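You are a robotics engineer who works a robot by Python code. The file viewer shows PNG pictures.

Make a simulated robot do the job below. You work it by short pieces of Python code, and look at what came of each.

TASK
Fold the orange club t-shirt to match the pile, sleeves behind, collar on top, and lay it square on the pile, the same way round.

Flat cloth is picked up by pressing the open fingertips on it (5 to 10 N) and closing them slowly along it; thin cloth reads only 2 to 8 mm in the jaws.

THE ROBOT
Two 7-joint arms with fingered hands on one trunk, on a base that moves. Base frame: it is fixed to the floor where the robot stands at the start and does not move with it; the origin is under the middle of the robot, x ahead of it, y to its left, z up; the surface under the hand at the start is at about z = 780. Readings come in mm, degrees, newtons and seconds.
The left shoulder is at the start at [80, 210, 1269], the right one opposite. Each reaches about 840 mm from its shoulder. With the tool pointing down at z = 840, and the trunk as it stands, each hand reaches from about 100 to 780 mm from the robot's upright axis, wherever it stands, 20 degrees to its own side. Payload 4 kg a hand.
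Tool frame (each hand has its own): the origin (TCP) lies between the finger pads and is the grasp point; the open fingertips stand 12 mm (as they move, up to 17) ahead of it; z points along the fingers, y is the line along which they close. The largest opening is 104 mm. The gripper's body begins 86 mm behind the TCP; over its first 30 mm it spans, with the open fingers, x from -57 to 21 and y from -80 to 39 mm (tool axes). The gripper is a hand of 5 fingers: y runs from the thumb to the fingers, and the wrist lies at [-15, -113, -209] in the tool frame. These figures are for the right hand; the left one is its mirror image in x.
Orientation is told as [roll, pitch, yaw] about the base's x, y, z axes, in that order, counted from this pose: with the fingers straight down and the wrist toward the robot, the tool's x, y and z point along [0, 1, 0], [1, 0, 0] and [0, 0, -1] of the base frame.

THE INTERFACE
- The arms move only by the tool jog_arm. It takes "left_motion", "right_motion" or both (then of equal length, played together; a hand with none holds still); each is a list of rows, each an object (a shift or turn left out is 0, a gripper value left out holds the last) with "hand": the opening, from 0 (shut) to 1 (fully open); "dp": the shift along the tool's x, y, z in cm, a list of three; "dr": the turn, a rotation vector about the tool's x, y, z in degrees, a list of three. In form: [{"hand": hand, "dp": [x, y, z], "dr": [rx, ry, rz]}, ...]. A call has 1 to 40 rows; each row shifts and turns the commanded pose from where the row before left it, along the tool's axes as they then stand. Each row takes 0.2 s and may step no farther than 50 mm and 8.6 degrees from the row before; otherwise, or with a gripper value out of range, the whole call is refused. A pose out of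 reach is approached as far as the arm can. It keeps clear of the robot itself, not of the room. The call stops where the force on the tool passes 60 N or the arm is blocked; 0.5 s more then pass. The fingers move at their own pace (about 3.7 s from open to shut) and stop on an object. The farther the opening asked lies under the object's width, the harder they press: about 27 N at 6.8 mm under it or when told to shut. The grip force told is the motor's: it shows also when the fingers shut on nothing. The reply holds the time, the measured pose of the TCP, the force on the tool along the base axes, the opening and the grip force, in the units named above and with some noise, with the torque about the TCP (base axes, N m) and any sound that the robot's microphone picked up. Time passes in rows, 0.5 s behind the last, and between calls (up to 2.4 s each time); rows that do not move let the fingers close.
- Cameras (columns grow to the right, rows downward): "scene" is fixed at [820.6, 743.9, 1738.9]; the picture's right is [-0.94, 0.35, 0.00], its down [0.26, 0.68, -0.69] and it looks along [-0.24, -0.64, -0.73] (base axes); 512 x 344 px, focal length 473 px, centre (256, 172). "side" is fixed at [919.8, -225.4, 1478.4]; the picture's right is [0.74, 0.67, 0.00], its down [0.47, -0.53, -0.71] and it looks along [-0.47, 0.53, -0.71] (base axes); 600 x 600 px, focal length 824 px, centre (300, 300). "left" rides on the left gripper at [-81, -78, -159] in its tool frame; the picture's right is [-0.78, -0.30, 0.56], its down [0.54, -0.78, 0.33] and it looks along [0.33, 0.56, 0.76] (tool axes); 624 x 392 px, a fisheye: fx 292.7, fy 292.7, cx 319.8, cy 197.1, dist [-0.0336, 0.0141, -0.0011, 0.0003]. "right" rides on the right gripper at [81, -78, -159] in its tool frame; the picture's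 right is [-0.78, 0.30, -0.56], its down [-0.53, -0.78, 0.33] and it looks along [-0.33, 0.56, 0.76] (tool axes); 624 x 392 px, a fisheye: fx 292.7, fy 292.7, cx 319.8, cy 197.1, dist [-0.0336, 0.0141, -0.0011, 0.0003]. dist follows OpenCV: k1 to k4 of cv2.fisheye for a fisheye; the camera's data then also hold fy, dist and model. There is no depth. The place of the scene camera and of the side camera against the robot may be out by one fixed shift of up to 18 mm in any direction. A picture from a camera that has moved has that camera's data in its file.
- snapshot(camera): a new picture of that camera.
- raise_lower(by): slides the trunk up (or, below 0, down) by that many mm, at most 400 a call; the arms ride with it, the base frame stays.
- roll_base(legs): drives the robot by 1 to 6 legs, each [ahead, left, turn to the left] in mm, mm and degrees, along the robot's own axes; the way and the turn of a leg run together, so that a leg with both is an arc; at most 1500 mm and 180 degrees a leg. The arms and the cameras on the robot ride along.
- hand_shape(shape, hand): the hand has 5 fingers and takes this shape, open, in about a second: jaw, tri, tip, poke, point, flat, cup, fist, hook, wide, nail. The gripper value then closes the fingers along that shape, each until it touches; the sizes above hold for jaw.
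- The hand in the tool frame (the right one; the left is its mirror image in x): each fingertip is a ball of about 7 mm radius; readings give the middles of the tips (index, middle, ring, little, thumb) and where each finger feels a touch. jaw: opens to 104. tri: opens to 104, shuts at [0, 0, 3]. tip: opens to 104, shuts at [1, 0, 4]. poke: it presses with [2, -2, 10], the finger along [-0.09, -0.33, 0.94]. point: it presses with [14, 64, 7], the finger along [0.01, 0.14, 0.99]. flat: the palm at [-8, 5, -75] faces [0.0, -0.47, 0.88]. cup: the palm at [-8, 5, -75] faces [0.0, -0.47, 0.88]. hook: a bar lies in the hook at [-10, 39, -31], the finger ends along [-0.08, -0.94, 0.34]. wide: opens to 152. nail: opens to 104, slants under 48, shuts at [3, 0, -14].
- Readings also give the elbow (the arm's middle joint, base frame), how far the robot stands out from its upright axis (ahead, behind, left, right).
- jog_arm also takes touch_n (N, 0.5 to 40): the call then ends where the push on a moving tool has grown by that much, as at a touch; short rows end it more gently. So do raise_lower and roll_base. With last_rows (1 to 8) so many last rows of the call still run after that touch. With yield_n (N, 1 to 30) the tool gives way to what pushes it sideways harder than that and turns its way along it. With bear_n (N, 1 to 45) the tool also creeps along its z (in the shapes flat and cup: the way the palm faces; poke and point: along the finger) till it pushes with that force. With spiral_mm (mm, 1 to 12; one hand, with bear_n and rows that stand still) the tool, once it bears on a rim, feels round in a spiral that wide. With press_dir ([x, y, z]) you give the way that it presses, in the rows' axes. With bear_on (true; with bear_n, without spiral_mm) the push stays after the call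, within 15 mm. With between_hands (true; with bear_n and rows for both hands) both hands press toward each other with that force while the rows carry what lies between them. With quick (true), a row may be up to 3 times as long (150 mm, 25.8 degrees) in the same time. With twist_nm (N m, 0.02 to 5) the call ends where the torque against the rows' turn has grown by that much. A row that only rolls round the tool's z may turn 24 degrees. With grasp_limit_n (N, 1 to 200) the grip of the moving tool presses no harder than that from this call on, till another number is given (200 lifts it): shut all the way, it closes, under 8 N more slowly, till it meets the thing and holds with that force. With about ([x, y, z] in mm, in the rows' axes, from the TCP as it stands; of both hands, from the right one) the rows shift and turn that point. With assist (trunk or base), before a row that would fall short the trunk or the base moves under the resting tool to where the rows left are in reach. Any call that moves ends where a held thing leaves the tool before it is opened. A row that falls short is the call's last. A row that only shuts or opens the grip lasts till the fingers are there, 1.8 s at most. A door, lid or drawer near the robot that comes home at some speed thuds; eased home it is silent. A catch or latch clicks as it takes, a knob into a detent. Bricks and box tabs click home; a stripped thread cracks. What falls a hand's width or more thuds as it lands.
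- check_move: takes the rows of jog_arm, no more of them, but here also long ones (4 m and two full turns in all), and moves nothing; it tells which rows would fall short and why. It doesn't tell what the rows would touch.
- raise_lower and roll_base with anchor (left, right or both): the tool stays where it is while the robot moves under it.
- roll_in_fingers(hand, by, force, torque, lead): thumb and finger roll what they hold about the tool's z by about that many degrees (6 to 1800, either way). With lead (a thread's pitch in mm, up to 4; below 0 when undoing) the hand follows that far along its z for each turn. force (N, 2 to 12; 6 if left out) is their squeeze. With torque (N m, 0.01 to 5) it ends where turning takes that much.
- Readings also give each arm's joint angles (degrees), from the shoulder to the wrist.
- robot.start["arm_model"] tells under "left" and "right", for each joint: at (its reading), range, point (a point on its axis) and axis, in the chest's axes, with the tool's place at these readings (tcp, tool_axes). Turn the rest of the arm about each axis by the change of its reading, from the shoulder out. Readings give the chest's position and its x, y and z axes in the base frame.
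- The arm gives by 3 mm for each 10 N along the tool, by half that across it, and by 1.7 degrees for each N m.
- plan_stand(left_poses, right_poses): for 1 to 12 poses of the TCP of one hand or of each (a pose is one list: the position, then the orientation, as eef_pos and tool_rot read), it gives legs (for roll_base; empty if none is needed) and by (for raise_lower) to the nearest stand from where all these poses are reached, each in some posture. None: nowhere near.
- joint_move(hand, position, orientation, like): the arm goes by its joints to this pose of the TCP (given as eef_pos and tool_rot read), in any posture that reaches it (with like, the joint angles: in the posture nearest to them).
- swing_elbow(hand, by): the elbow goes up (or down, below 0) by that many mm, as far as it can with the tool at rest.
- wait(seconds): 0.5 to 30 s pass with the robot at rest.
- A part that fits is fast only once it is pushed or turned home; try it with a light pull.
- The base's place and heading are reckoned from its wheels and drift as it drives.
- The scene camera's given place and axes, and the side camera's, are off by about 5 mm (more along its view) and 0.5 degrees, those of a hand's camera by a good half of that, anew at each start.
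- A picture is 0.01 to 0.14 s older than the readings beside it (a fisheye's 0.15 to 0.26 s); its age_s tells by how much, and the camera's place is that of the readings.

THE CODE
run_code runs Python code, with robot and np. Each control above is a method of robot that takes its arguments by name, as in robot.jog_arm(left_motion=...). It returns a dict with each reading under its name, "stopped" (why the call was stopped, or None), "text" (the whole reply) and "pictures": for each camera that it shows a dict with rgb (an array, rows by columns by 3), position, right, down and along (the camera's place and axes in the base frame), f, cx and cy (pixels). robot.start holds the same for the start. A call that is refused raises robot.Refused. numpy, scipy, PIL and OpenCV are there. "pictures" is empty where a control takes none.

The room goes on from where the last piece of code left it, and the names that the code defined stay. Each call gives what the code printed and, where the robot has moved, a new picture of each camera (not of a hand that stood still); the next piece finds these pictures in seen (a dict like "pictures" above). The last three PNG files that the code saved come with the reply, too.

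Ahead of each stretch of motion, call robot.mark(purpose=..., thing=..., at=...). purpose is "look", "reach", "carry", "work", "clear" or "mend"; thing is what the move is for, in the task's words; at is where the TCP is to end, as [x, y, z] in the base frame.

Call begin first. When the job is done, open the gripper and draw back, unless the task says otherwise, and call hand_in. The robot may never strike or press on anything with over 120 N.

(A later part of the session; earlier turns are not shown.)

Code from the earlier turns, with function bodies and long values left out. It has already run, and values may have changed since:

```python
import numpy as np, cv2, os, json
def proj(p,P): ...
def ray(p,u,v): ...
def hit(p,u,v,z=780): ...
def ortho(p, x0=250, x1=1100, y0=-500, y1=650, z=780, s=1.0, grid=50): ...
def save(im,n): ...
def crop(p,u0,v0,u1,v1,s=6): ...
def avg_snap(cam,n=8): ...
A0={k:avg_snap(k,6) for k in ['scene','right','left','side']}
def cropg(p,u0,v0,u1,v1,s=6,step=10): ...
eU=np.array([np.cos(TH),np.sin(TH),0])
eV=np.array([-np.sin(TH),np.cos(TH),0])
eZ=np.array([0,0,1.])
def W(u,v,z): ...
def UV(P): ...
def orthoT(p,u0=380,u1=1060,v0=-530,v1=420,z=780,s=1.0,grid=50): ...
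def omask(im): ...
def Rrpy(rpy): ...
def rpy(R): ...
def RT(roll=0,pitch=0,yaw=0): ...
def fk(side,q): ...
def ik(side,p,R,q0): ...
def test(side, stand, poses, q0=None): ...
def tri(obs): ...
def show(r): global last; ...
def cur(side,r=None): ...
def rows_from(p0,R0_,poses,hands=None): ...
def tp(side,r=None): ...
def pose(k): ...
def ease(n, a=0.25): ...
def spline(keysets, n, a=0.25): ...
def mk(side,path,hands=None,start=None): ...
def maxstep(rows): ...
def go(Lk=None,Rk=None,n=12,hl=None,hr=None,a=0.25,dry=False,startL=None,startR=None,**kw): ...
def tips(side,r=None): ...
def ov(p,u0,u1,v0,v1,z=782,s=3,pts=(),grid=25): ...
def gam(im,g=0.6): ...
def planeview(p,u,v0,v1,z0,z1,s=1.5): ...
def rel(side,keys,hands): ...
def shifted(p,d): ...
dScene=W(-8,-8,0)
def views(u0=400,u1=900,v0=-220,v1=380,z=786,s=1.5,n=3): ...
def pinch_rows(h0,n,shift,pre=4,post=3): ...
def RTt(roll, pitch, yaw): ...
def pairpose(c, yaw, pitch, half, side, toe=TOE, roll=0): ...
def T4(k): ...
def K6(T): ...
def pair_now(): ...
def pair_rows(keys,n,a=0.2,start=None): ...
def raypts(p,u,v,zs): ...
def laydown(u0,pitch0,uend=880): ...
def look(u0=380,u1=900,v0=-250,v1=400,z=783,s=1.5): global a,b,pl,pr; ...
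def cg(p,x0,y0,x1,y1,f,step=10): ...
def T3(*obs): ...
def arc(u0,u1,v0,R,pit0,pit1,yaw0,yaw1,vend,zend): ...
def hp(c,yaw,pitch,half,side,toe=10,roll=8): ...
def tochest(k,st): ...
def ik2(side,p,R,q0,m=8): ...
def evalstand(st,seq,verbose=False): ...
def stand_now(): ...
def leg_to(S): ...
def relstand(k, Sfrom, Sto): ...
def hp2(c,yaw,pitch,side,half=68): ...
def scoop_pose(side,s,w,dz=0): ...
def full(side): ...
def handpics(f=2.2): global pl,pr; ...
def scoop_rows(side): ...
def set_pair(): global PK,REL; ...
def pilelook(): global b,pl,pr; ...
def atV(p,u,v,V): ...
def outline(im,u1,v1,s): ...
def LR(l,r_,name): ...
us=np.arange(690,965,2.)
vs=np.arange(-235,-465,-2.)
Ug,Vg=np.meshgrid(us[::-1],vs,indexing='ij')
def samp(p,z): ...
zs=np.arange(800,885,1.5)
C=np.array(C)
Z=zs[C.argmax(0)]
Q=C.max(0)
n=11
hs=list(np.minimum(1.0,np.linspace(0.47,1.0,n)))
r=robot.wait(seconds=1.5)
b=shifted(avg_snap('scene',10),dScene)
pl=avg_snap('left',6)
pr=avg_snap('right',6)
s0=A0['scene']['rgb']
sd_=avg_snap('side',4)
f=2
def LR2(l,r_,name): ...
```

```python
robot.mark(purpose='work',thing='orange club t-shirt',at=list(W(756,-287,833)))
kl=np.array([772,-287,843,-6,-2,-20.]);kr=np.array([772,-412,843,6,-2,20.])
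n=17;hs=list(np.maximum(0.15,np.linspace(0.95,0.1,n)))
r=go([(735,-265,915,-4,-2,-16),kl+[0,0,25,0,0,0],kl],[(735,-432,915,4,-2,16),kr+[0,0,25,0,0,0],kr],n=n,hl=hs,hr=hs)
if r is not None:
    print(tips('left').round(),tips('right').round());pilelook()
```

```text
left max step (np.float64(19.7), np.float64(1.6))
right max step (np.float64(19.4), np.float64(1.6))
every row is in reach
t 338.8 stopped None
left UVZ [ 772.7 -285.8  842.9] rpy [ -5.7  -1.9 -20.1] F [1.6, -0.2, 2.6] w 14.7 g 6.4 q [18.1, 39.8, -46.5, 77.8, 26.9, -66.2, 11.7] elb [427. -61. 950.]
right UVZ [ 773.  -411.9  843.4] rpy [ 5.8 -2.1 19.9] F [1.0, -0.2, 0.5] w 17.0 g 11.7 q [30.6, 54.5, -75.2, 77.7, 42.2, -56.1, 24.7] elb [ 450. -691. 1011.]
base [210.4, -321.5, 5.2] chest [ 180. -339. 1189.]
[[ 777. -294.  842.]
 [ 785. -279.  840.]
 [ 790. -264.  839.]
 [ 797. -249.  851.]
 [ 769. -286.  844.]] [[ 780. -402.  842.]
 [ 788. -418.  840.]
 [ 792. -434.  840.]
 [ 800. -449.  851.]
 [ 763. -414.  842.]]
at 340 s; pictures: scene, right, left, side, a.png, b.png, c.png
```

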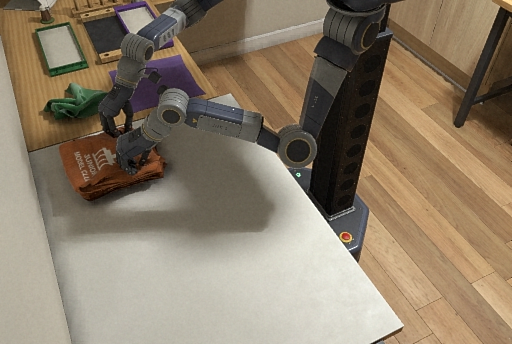

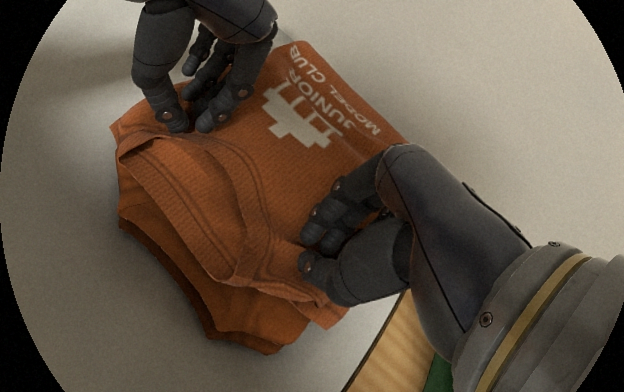

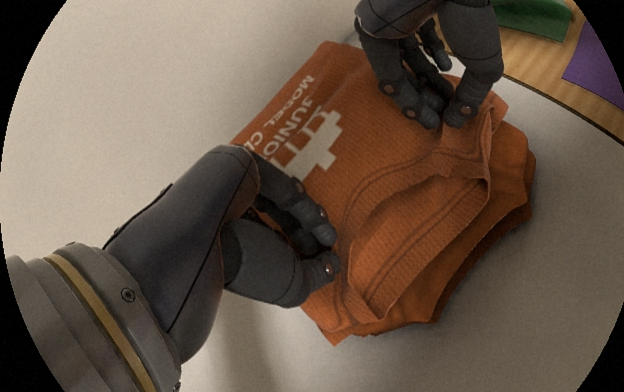

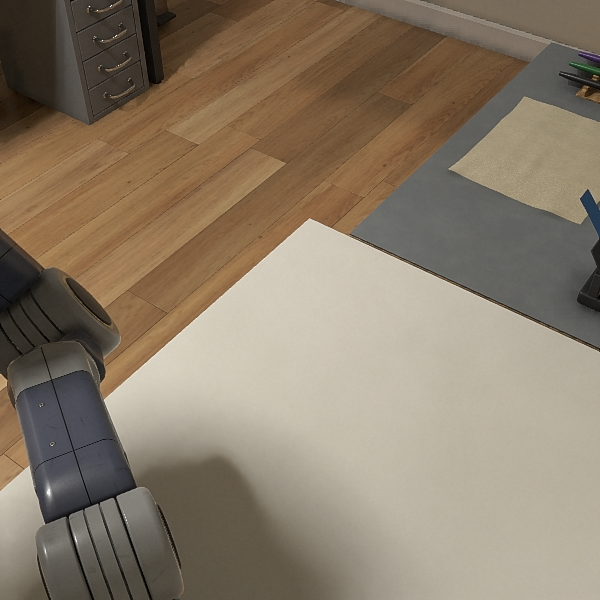

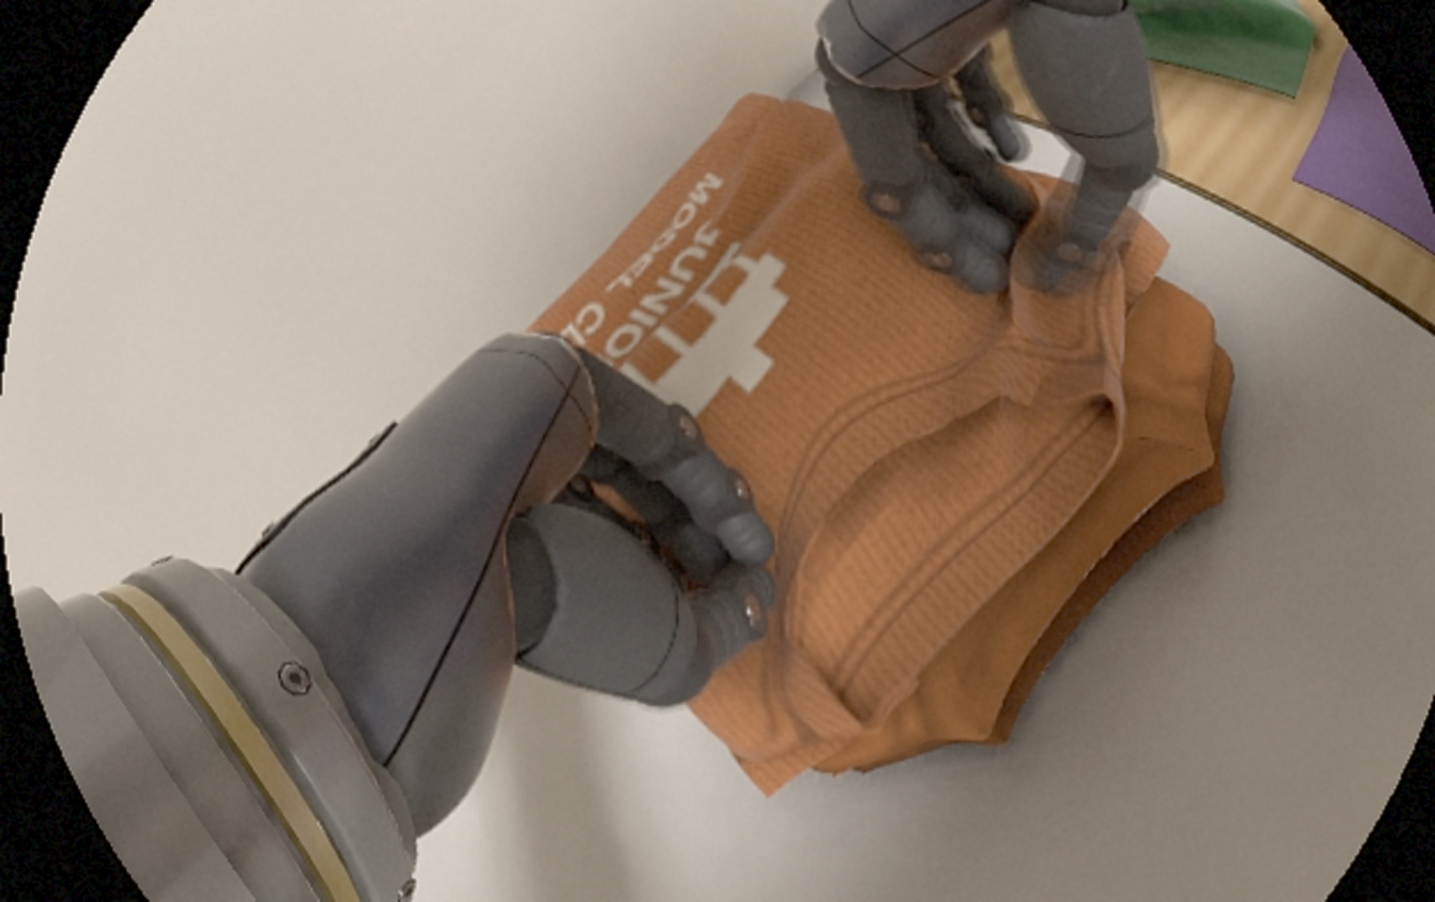

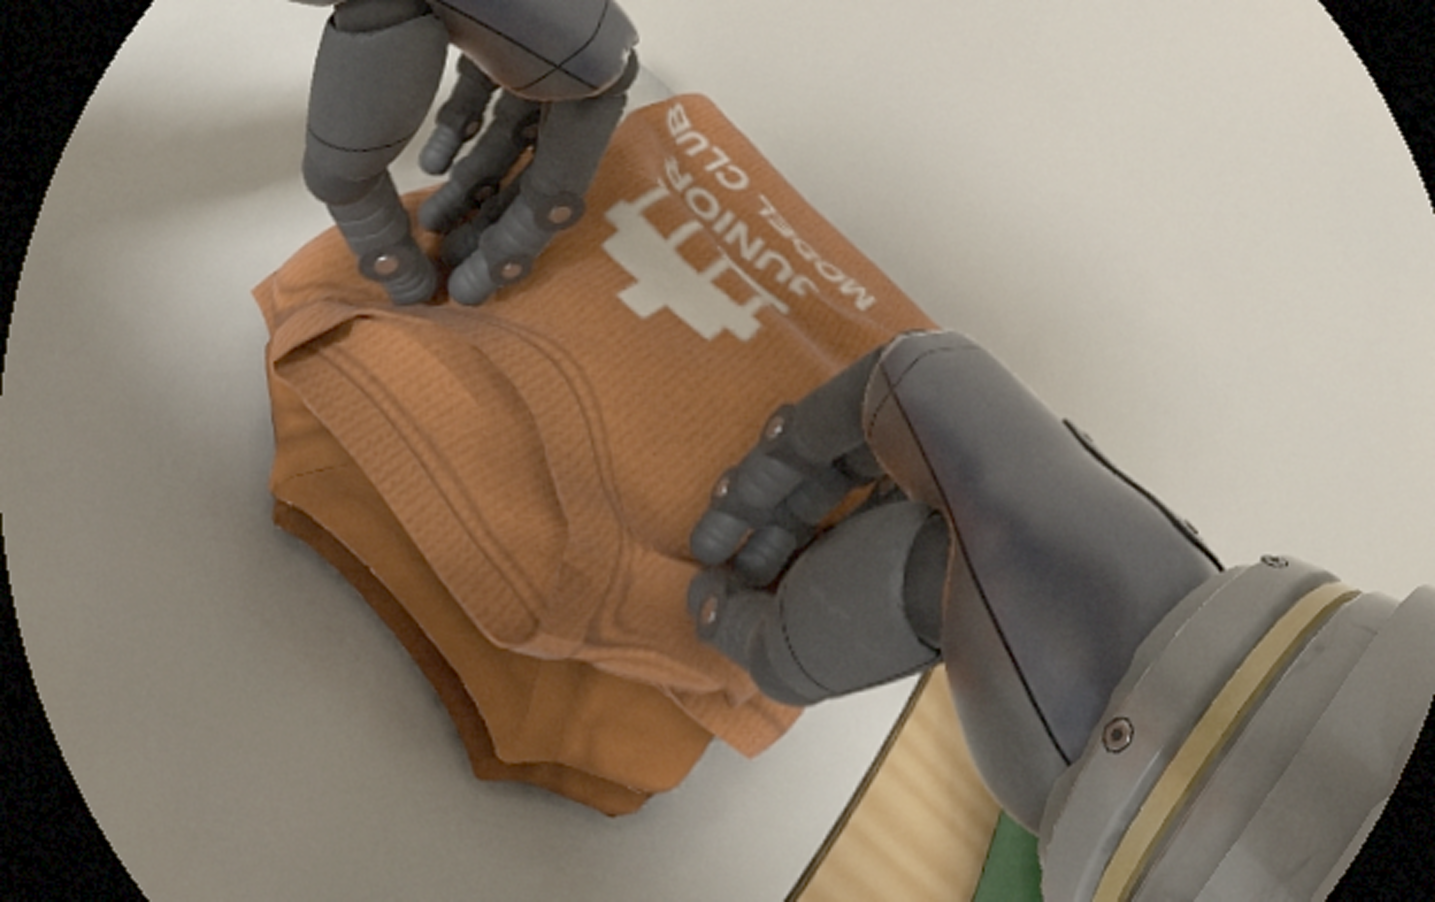

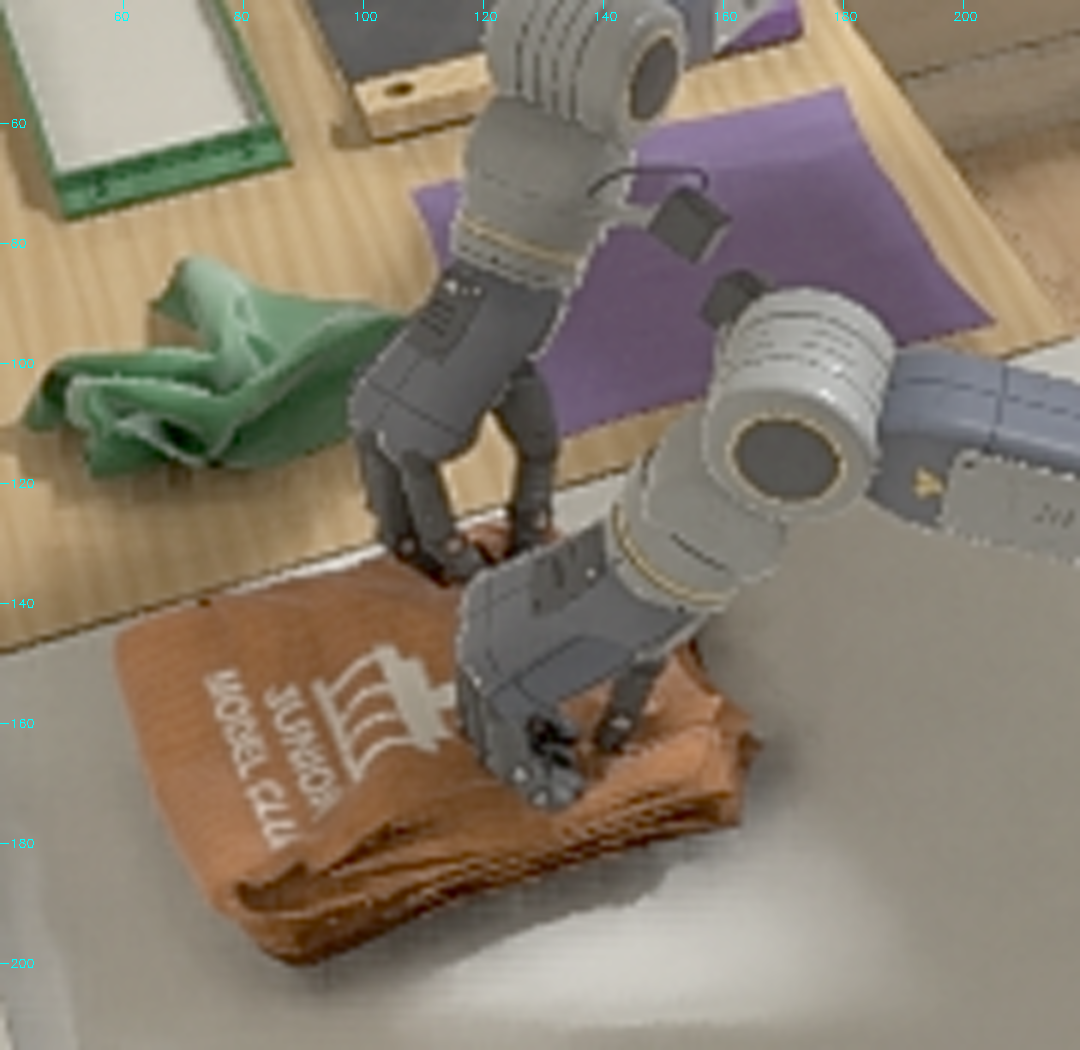

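```python
r=robot.wait(seconds=0.5);show(r);print(r['left_fingertips'],r['right_fingertips'])
pl=avg_snap('left',4);pr=avg_snap('right',4)
save(cv2.resize(gam(pl['rgb'][20:360,220:560]),None,fx=3.6,fy=3.6,interpolation=cv2.INTER_CUBIC),'a.png')
save(cv2.resize(gam(pr['rgb'][20:370,80:430]),None,fx=3.6,fy=3.6,interpolation=cv2.INTER_CUBIC),'b.png')
```

```text
t 340.1 stopped None
left UVZ [ 772.6 -285.9  843.4] rpy [ -5.7  -1.9 -20.1] F [1.9, -0.1, 3.7] w 6.9 g 1.0 q [18.1, 39.8, -46.4, 77.9, 26.9, -66.3, 11.8] elb [427. -61. 950.]
right UVZ [ 773.  -411.9  843.7] rpy [ 5.9 -2.1 19.9] F [0.6, -0.1, 0.7] w 9.4 g 0.6 q [30.6, 54.5, -75.1, 77.7, 42.2, -56.1, 24.7] elb [ 450. -691. 1011.]
base [210.4, -321.5, 5.2] chest [ 180. -339. 1189.]
[[-5.5, 8.4, 2.8], [10.3, 10.1, 3.9], [27.7, 5.3, -0.5], [43.4, 5.1, -11.8], [-0.3, -11.4, 2.5]] [[6.5, 9.0, 3.4], [-11.3, 9.2, 3.5], [-27.2, 4.0, 0.2], [-42.8, 5.7, -12.1], [0.2, -11.9, 1.9]]
at 340 s; pictures: scene, side, a.png, b.png
```

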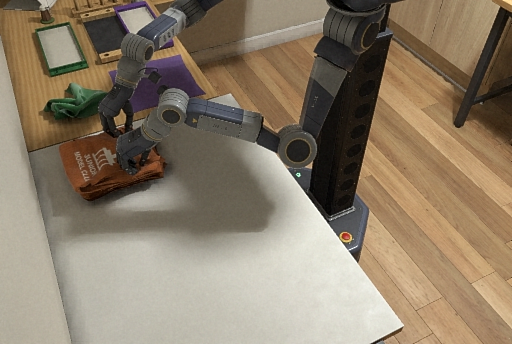

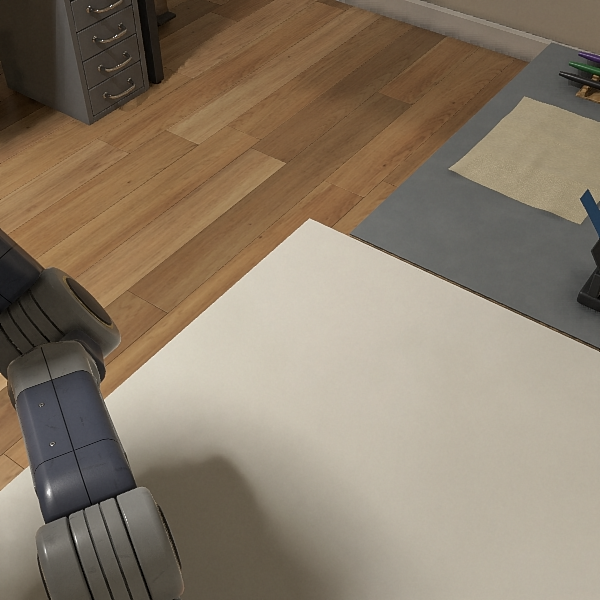

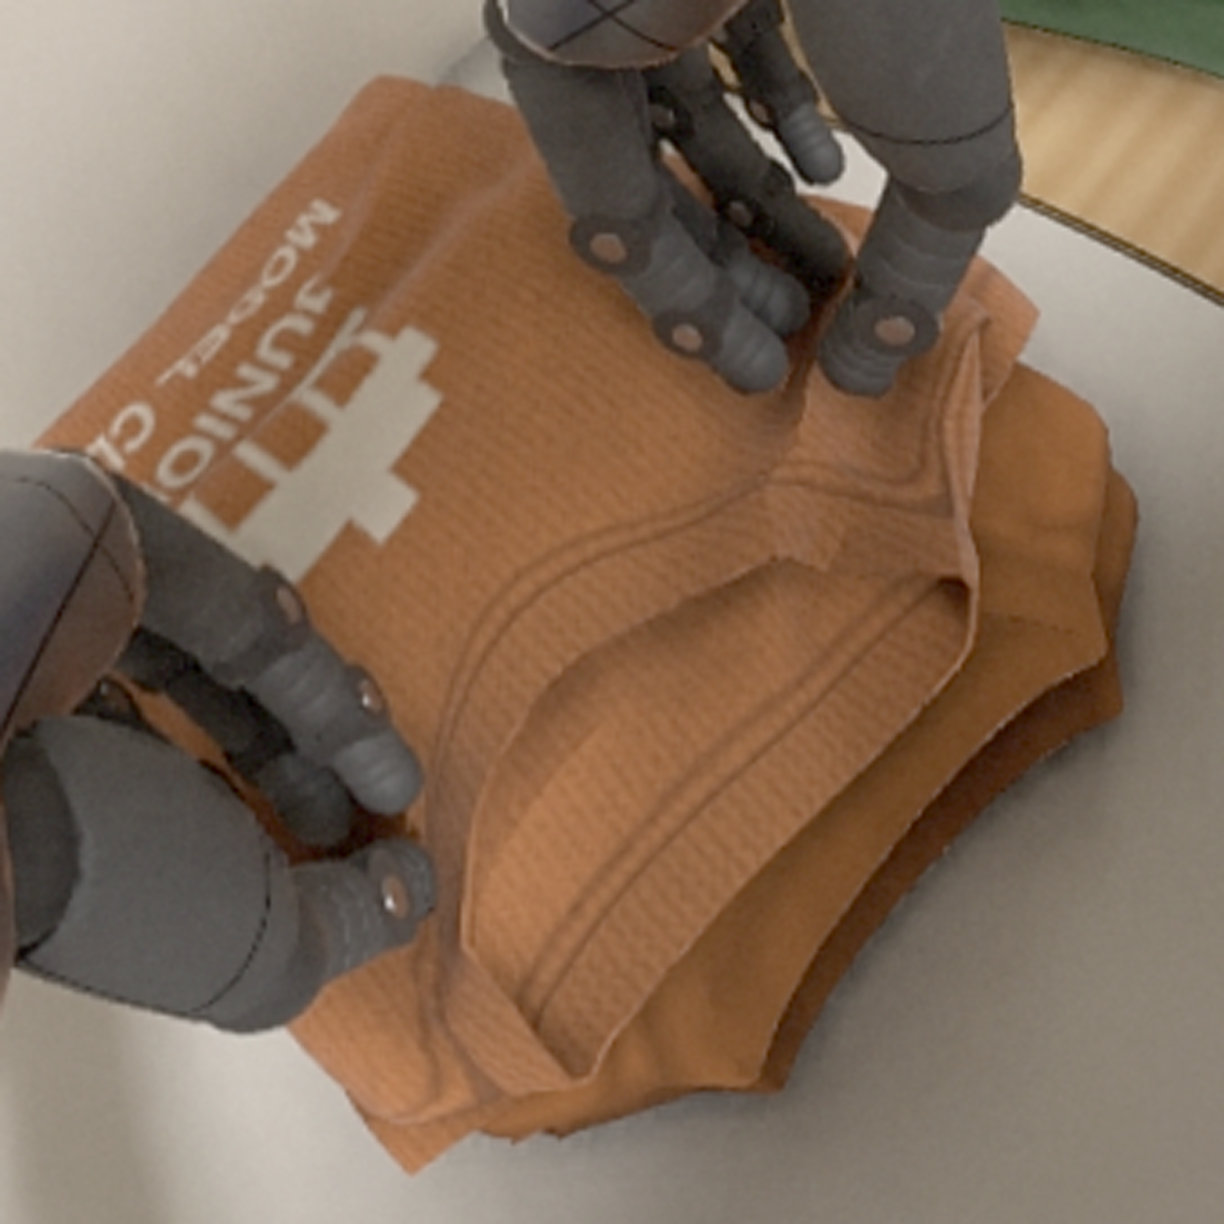

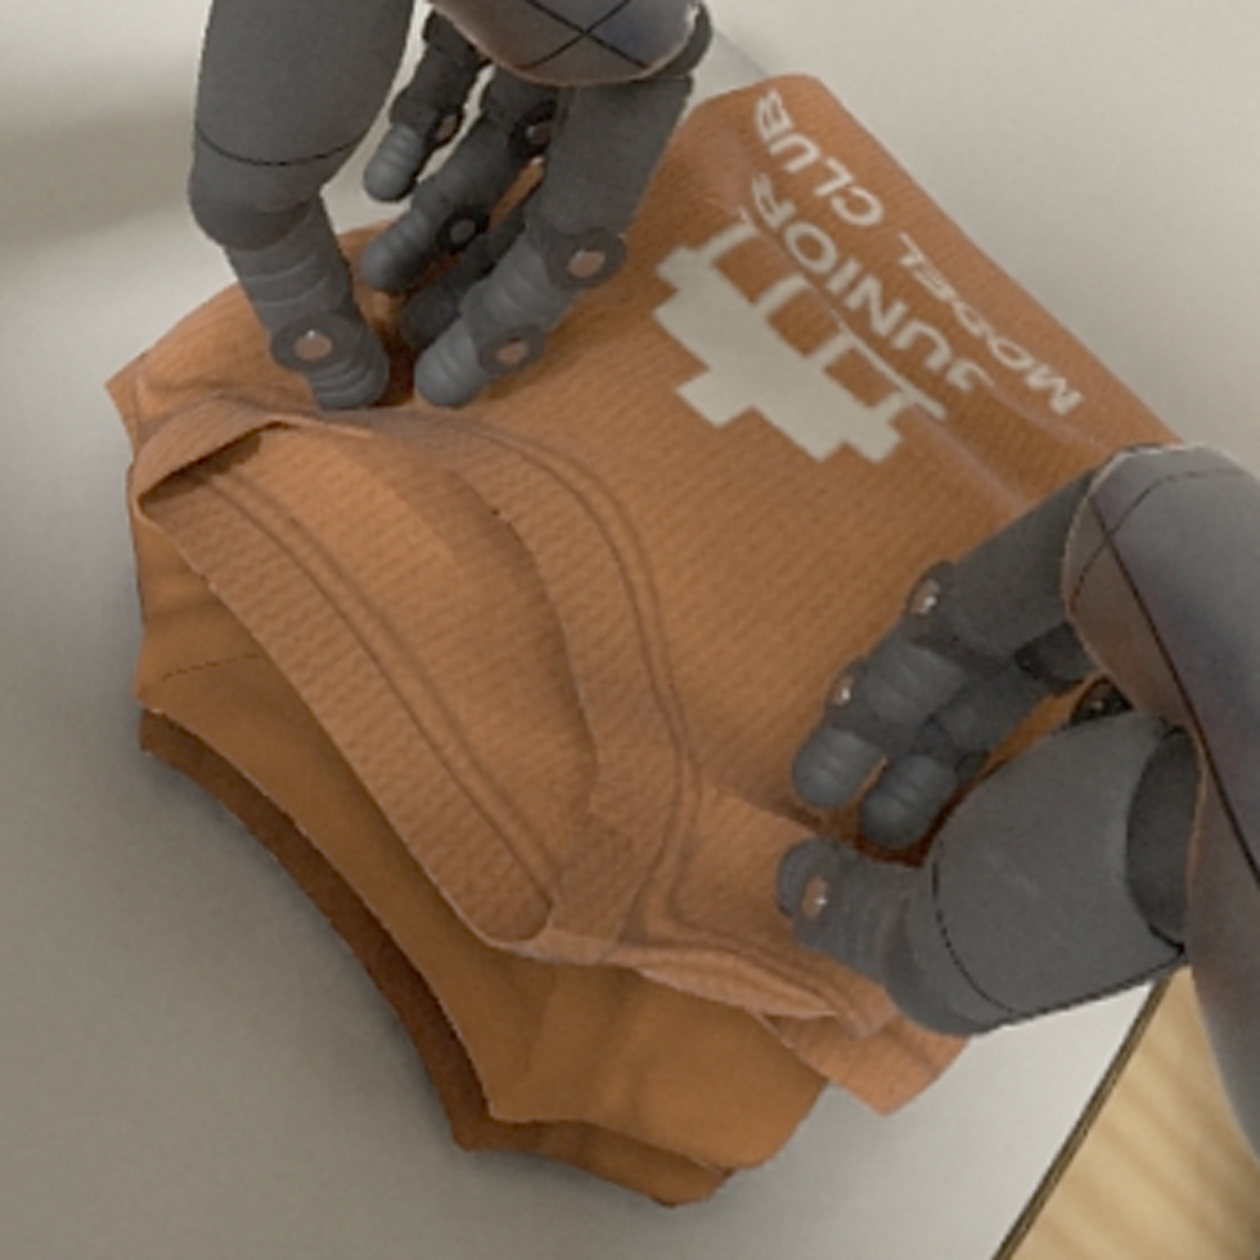

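```python
kk=[(0,0,-3,0,0,0),(-1,0,-6,0,0,0),(-4,0,-7,0,0,0),(-7,0,-7,0,0,0),(-10,0,-7,0,0,0),(-13,0,-7,0,0,0),(-16,0,-7,0,0,0)]
L=rel('left',[(a_,-0.15*(-a_),z,0,0,0) for a_,_,z,_,_,_ in kk],[None]*7);R=rel('right',[(a_,-0.15*(-a_),z,0,0,0) for a_,_,z,_,_,_ in kk],[None]*7)
r=robot.jog_arm(left_motion=L,right_motion=R);show(r)
pilelook()
```

```text
t 342.0 stopped None
left UVZ [ 757.5 -288.2  840.5] rpy [ -5.5  -2.4 -20. ] F [6.8, -0.8, 9.6] w 6.7 g 0.5 q [19.1, 36.8, -47.1, 81.4, 24.7, -66.7, 12.4] elb [414. -62. 941.]
right UVZ [ 757.8 -414.1  840.1] rpy [ 5.7 -2.6 19.9] F [2.3, -0.6, 6.5] w 9.4 g 0.4 q [33.3, 52.2, -76.3, 81.4, 39.7, -56.6, 25.6] elb [ 438. -696. 1002.]
base [210.4, -321.4, 5.2] chest [ 179. -339. 1189.]
at 342 s; pictures: scene, right, left, side, a.png, b.png, c.png
```

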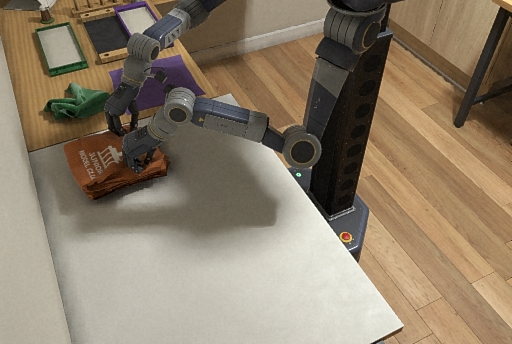

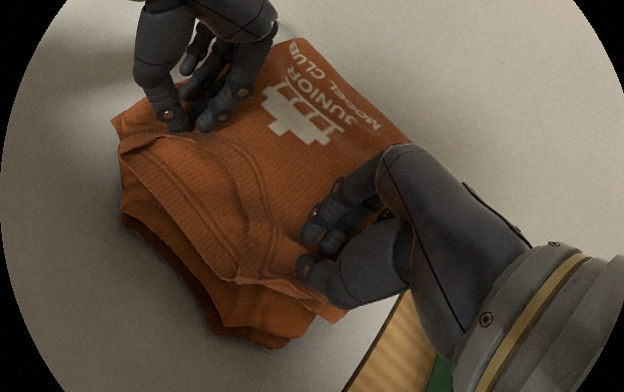

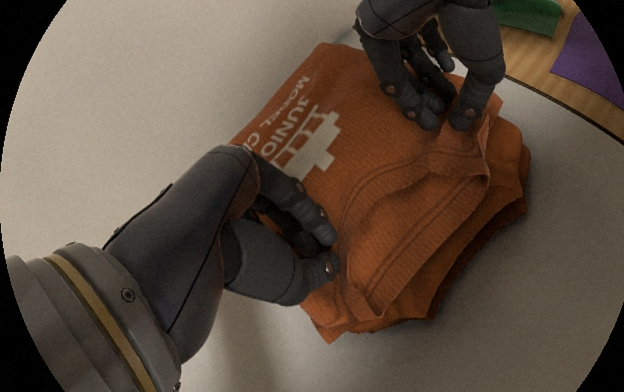

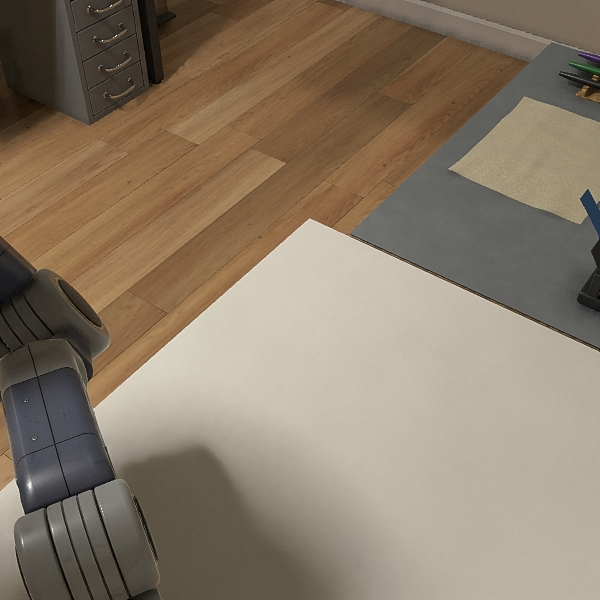

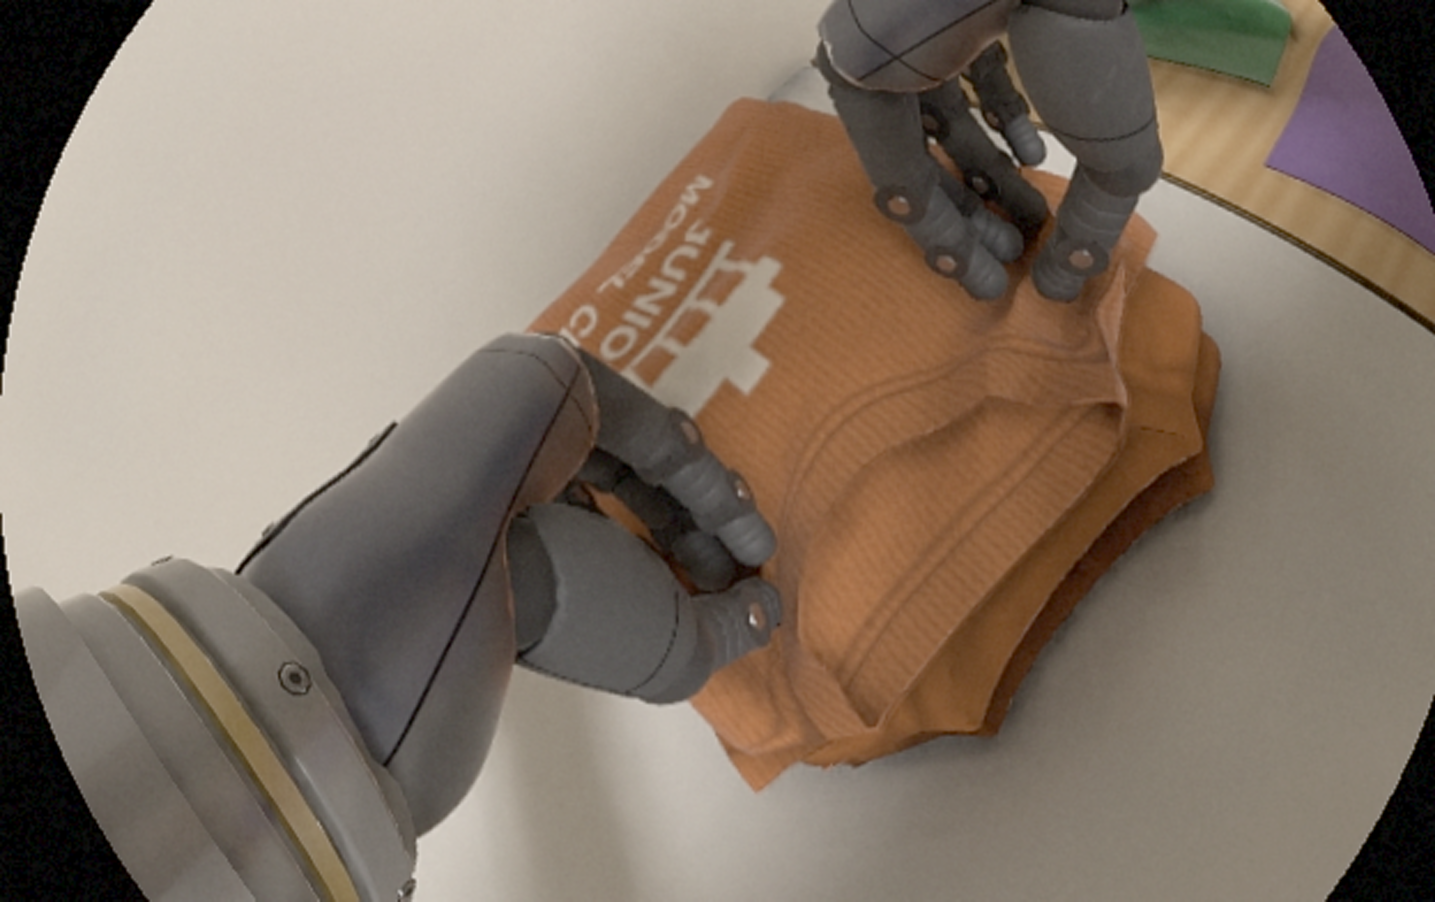

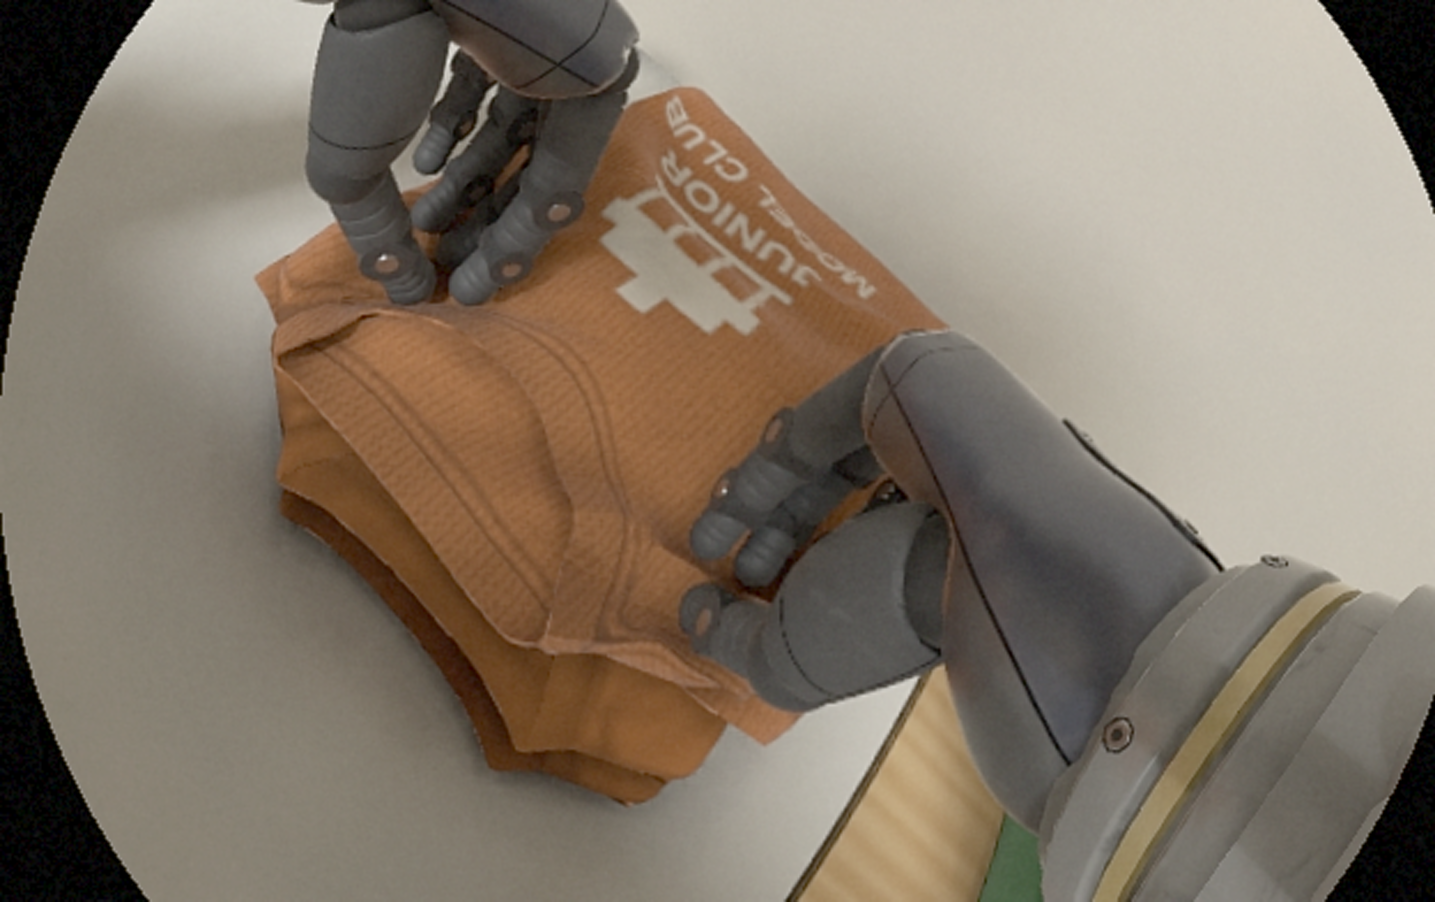

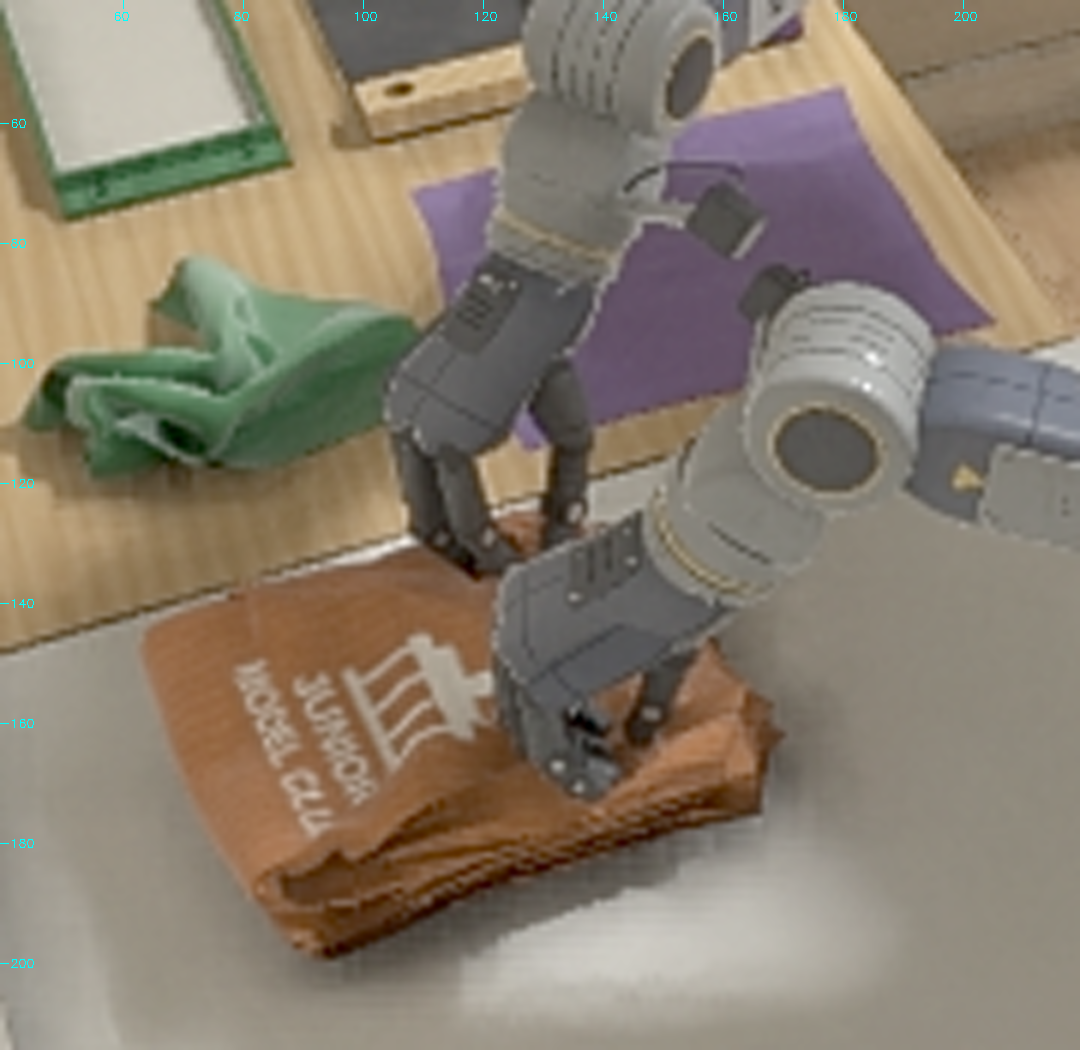

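```python
print(tp('left'), tp('right'))
pilelook()
```

```text
[ 757.4886944  -288.19078377  840.5          -5.5          -2.4
  -20.        ] [ 757.84861627 -414.09471721  840.1           5.7          -2.6
   19.9       ]
at 342 s; pictures: a.png, b.png, c.png
```

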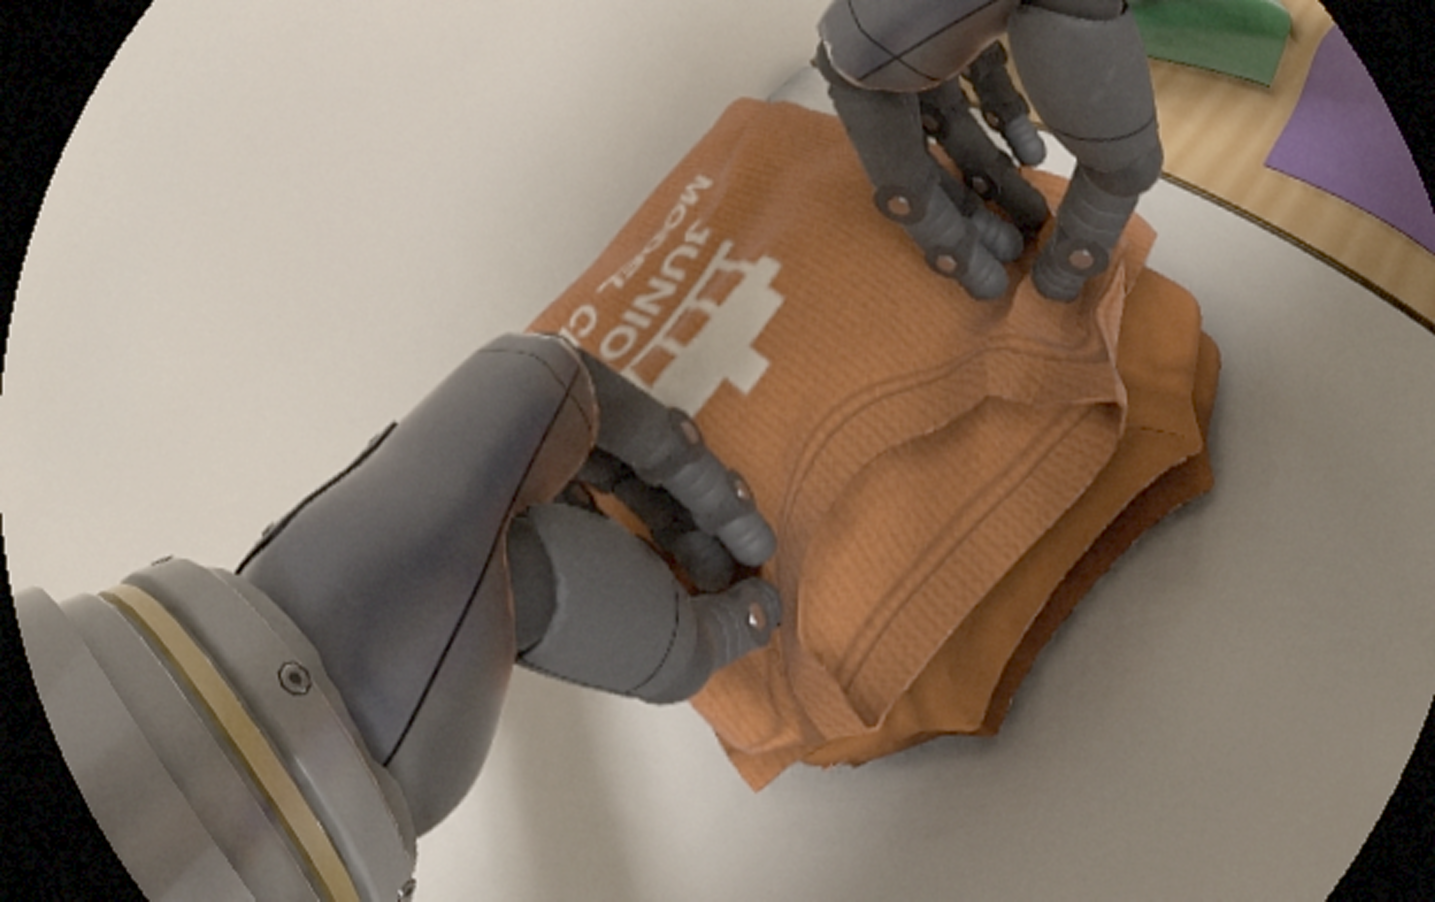

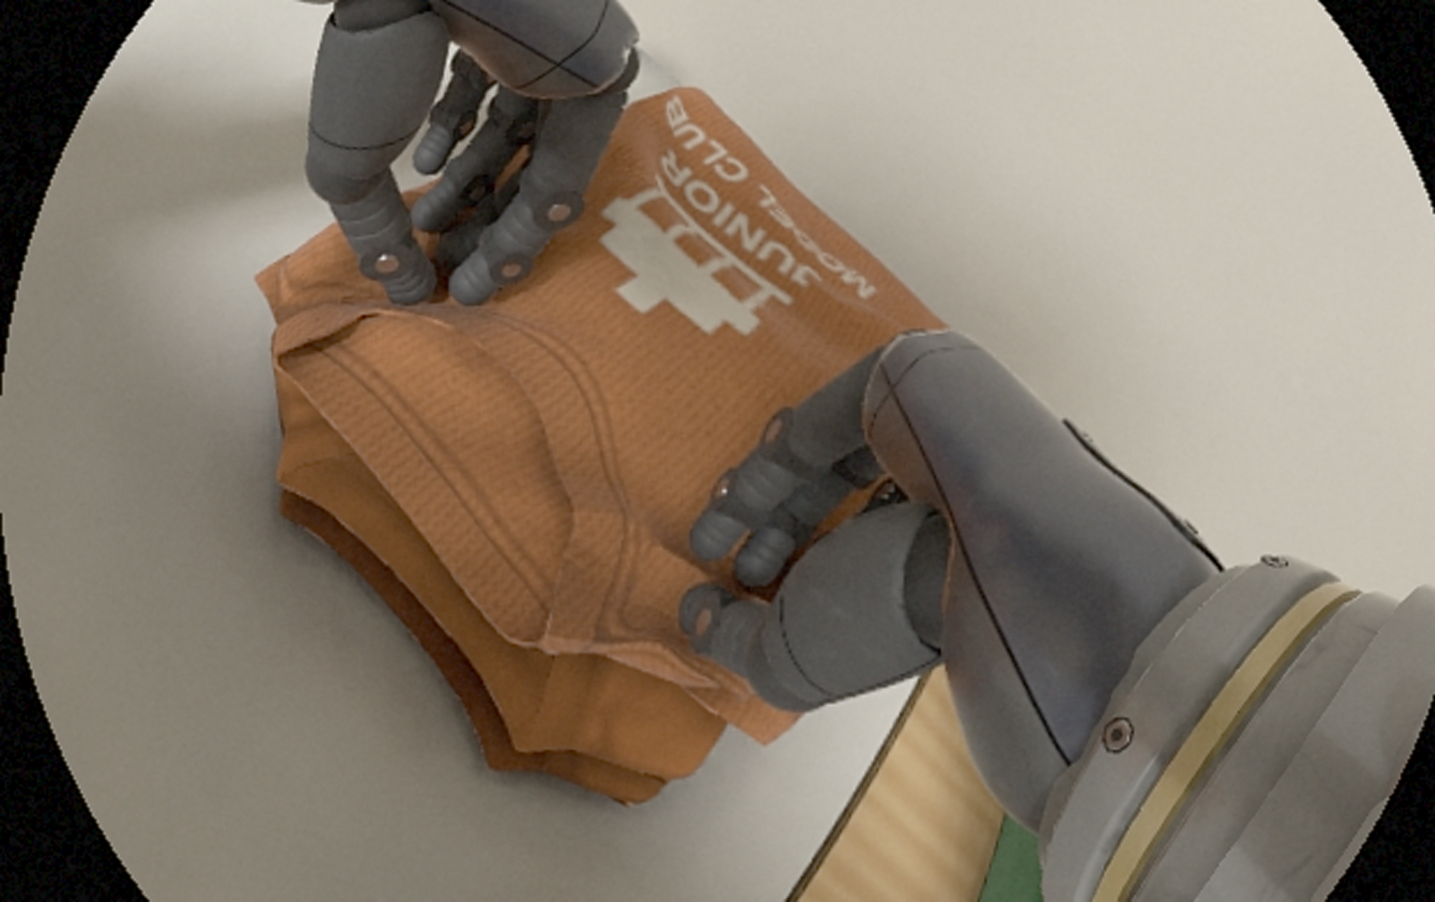

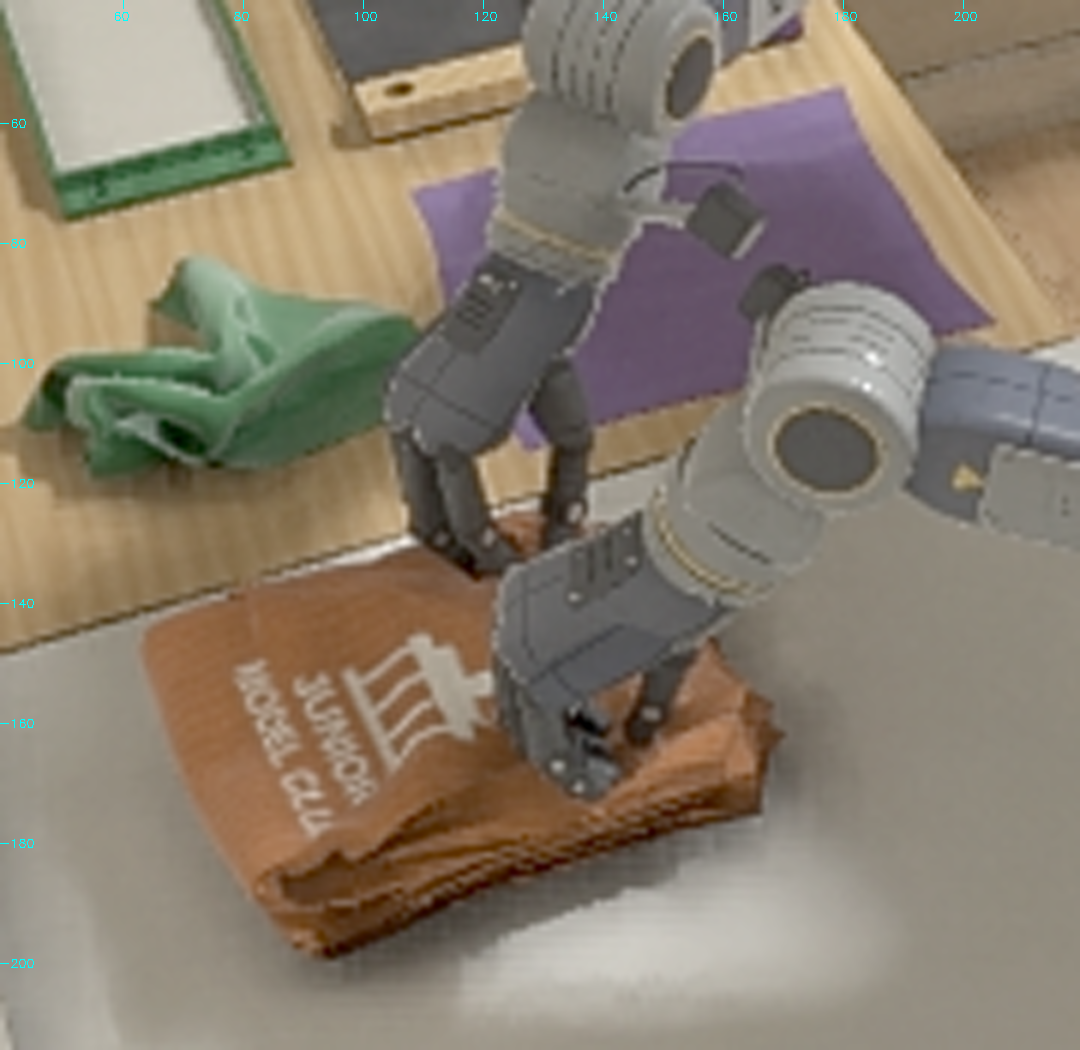

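```python
robot.mark(purpose='work',thing='orange club t-shirt',at=list(W(751,-414,845)))
kR=[[0,0,4,0,0,0],[0,0,7.5,0,0,0],[-2,0,7.5,0,0,0],[-4.5,0,7.5,0,0,0],[-7,0,7.5,0,0,0],[-7,0,7.5,0,0,0]]
kL=[[0,0,4,0,0,0],[0,0,8.5,0,0,0],[-1.3,0,8.5,0,0,0],[-2.6,0,8.5,0,0,0],[-4,0,8.5,0,0,0],[-4,0,8.5,0,0,0]]
Lm=rel('left',kL,[0.1,0.1,0.17,0.17,0.17,0.17]);Rm=rel('right',kR,[0.1,0.1,0.24,0.24,0.24,0.24])
print(robot.check_move(left_motion=Lm,right_motion=Rm)['text'][:200])
r=robot.jog_arm(left_motion=Lm,right_motion=Rm);show(r)
print(tips('left'));print(tips('right'))
pilelook()
```

```text
every row is in reach
left fingertips at the last pose, as now bent (base frame): [[785.0, -218.0, 842.0], [789.0, -202.0, 839.0], [788.0, -185.0, 841.0], [794.0, -168.0, 852.0], [768.0, -207.0, 841.0
t 343.9 stopped None
left UVZ [ 752.  -287.9  843.6] rpy [ -5.7  -1.8 -20. ] F [2.1, -0.2, 0.5] w 15.0 g 4.5 q [20.2, 37.0, -48.4, 83.0, 25.2, -68.2, 13.4] elb [414. -58. 941.]
right UVZ [ 749.6 -414.1  843.5] rpy [ 5.9 -2.1 19.9] F [1.3, -0.4, -0.4] w 20.0 g 3.8 q [34.2, 51.9, -76.5, 83.8, 39.4, -58.5, 26.3] elb [ 435. -698. 1000.]
base [210.4, -321.5, 5.2] chest [ 180. -339. 1189.]
[[ 759.44782341 -296.78067398  842.4808946 ]
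 [ 769.00400404 -282.4054361   840.53103628]
 [ 772.00699869 -266.16451539  841.53329263]
 [ 779.99169544 -252.08794853  851.48642696]
 [ 750.09456164 -287.77527278  844.49813119]]
[[ 759.74273754 -403.14349633  841.4807608 ]
 [ 772.13627314 -416.62996095  839.89156377]
 [ 773.25671912 -434.62357604  841.73937784]
 [ 779.70371239 -449.11953641  851.91451473]
 [ 741.73196625 -416.7834988   843.21640192]]
at 344 s; pictures: scene, right, left, side, a.png, b.png, c.png
```

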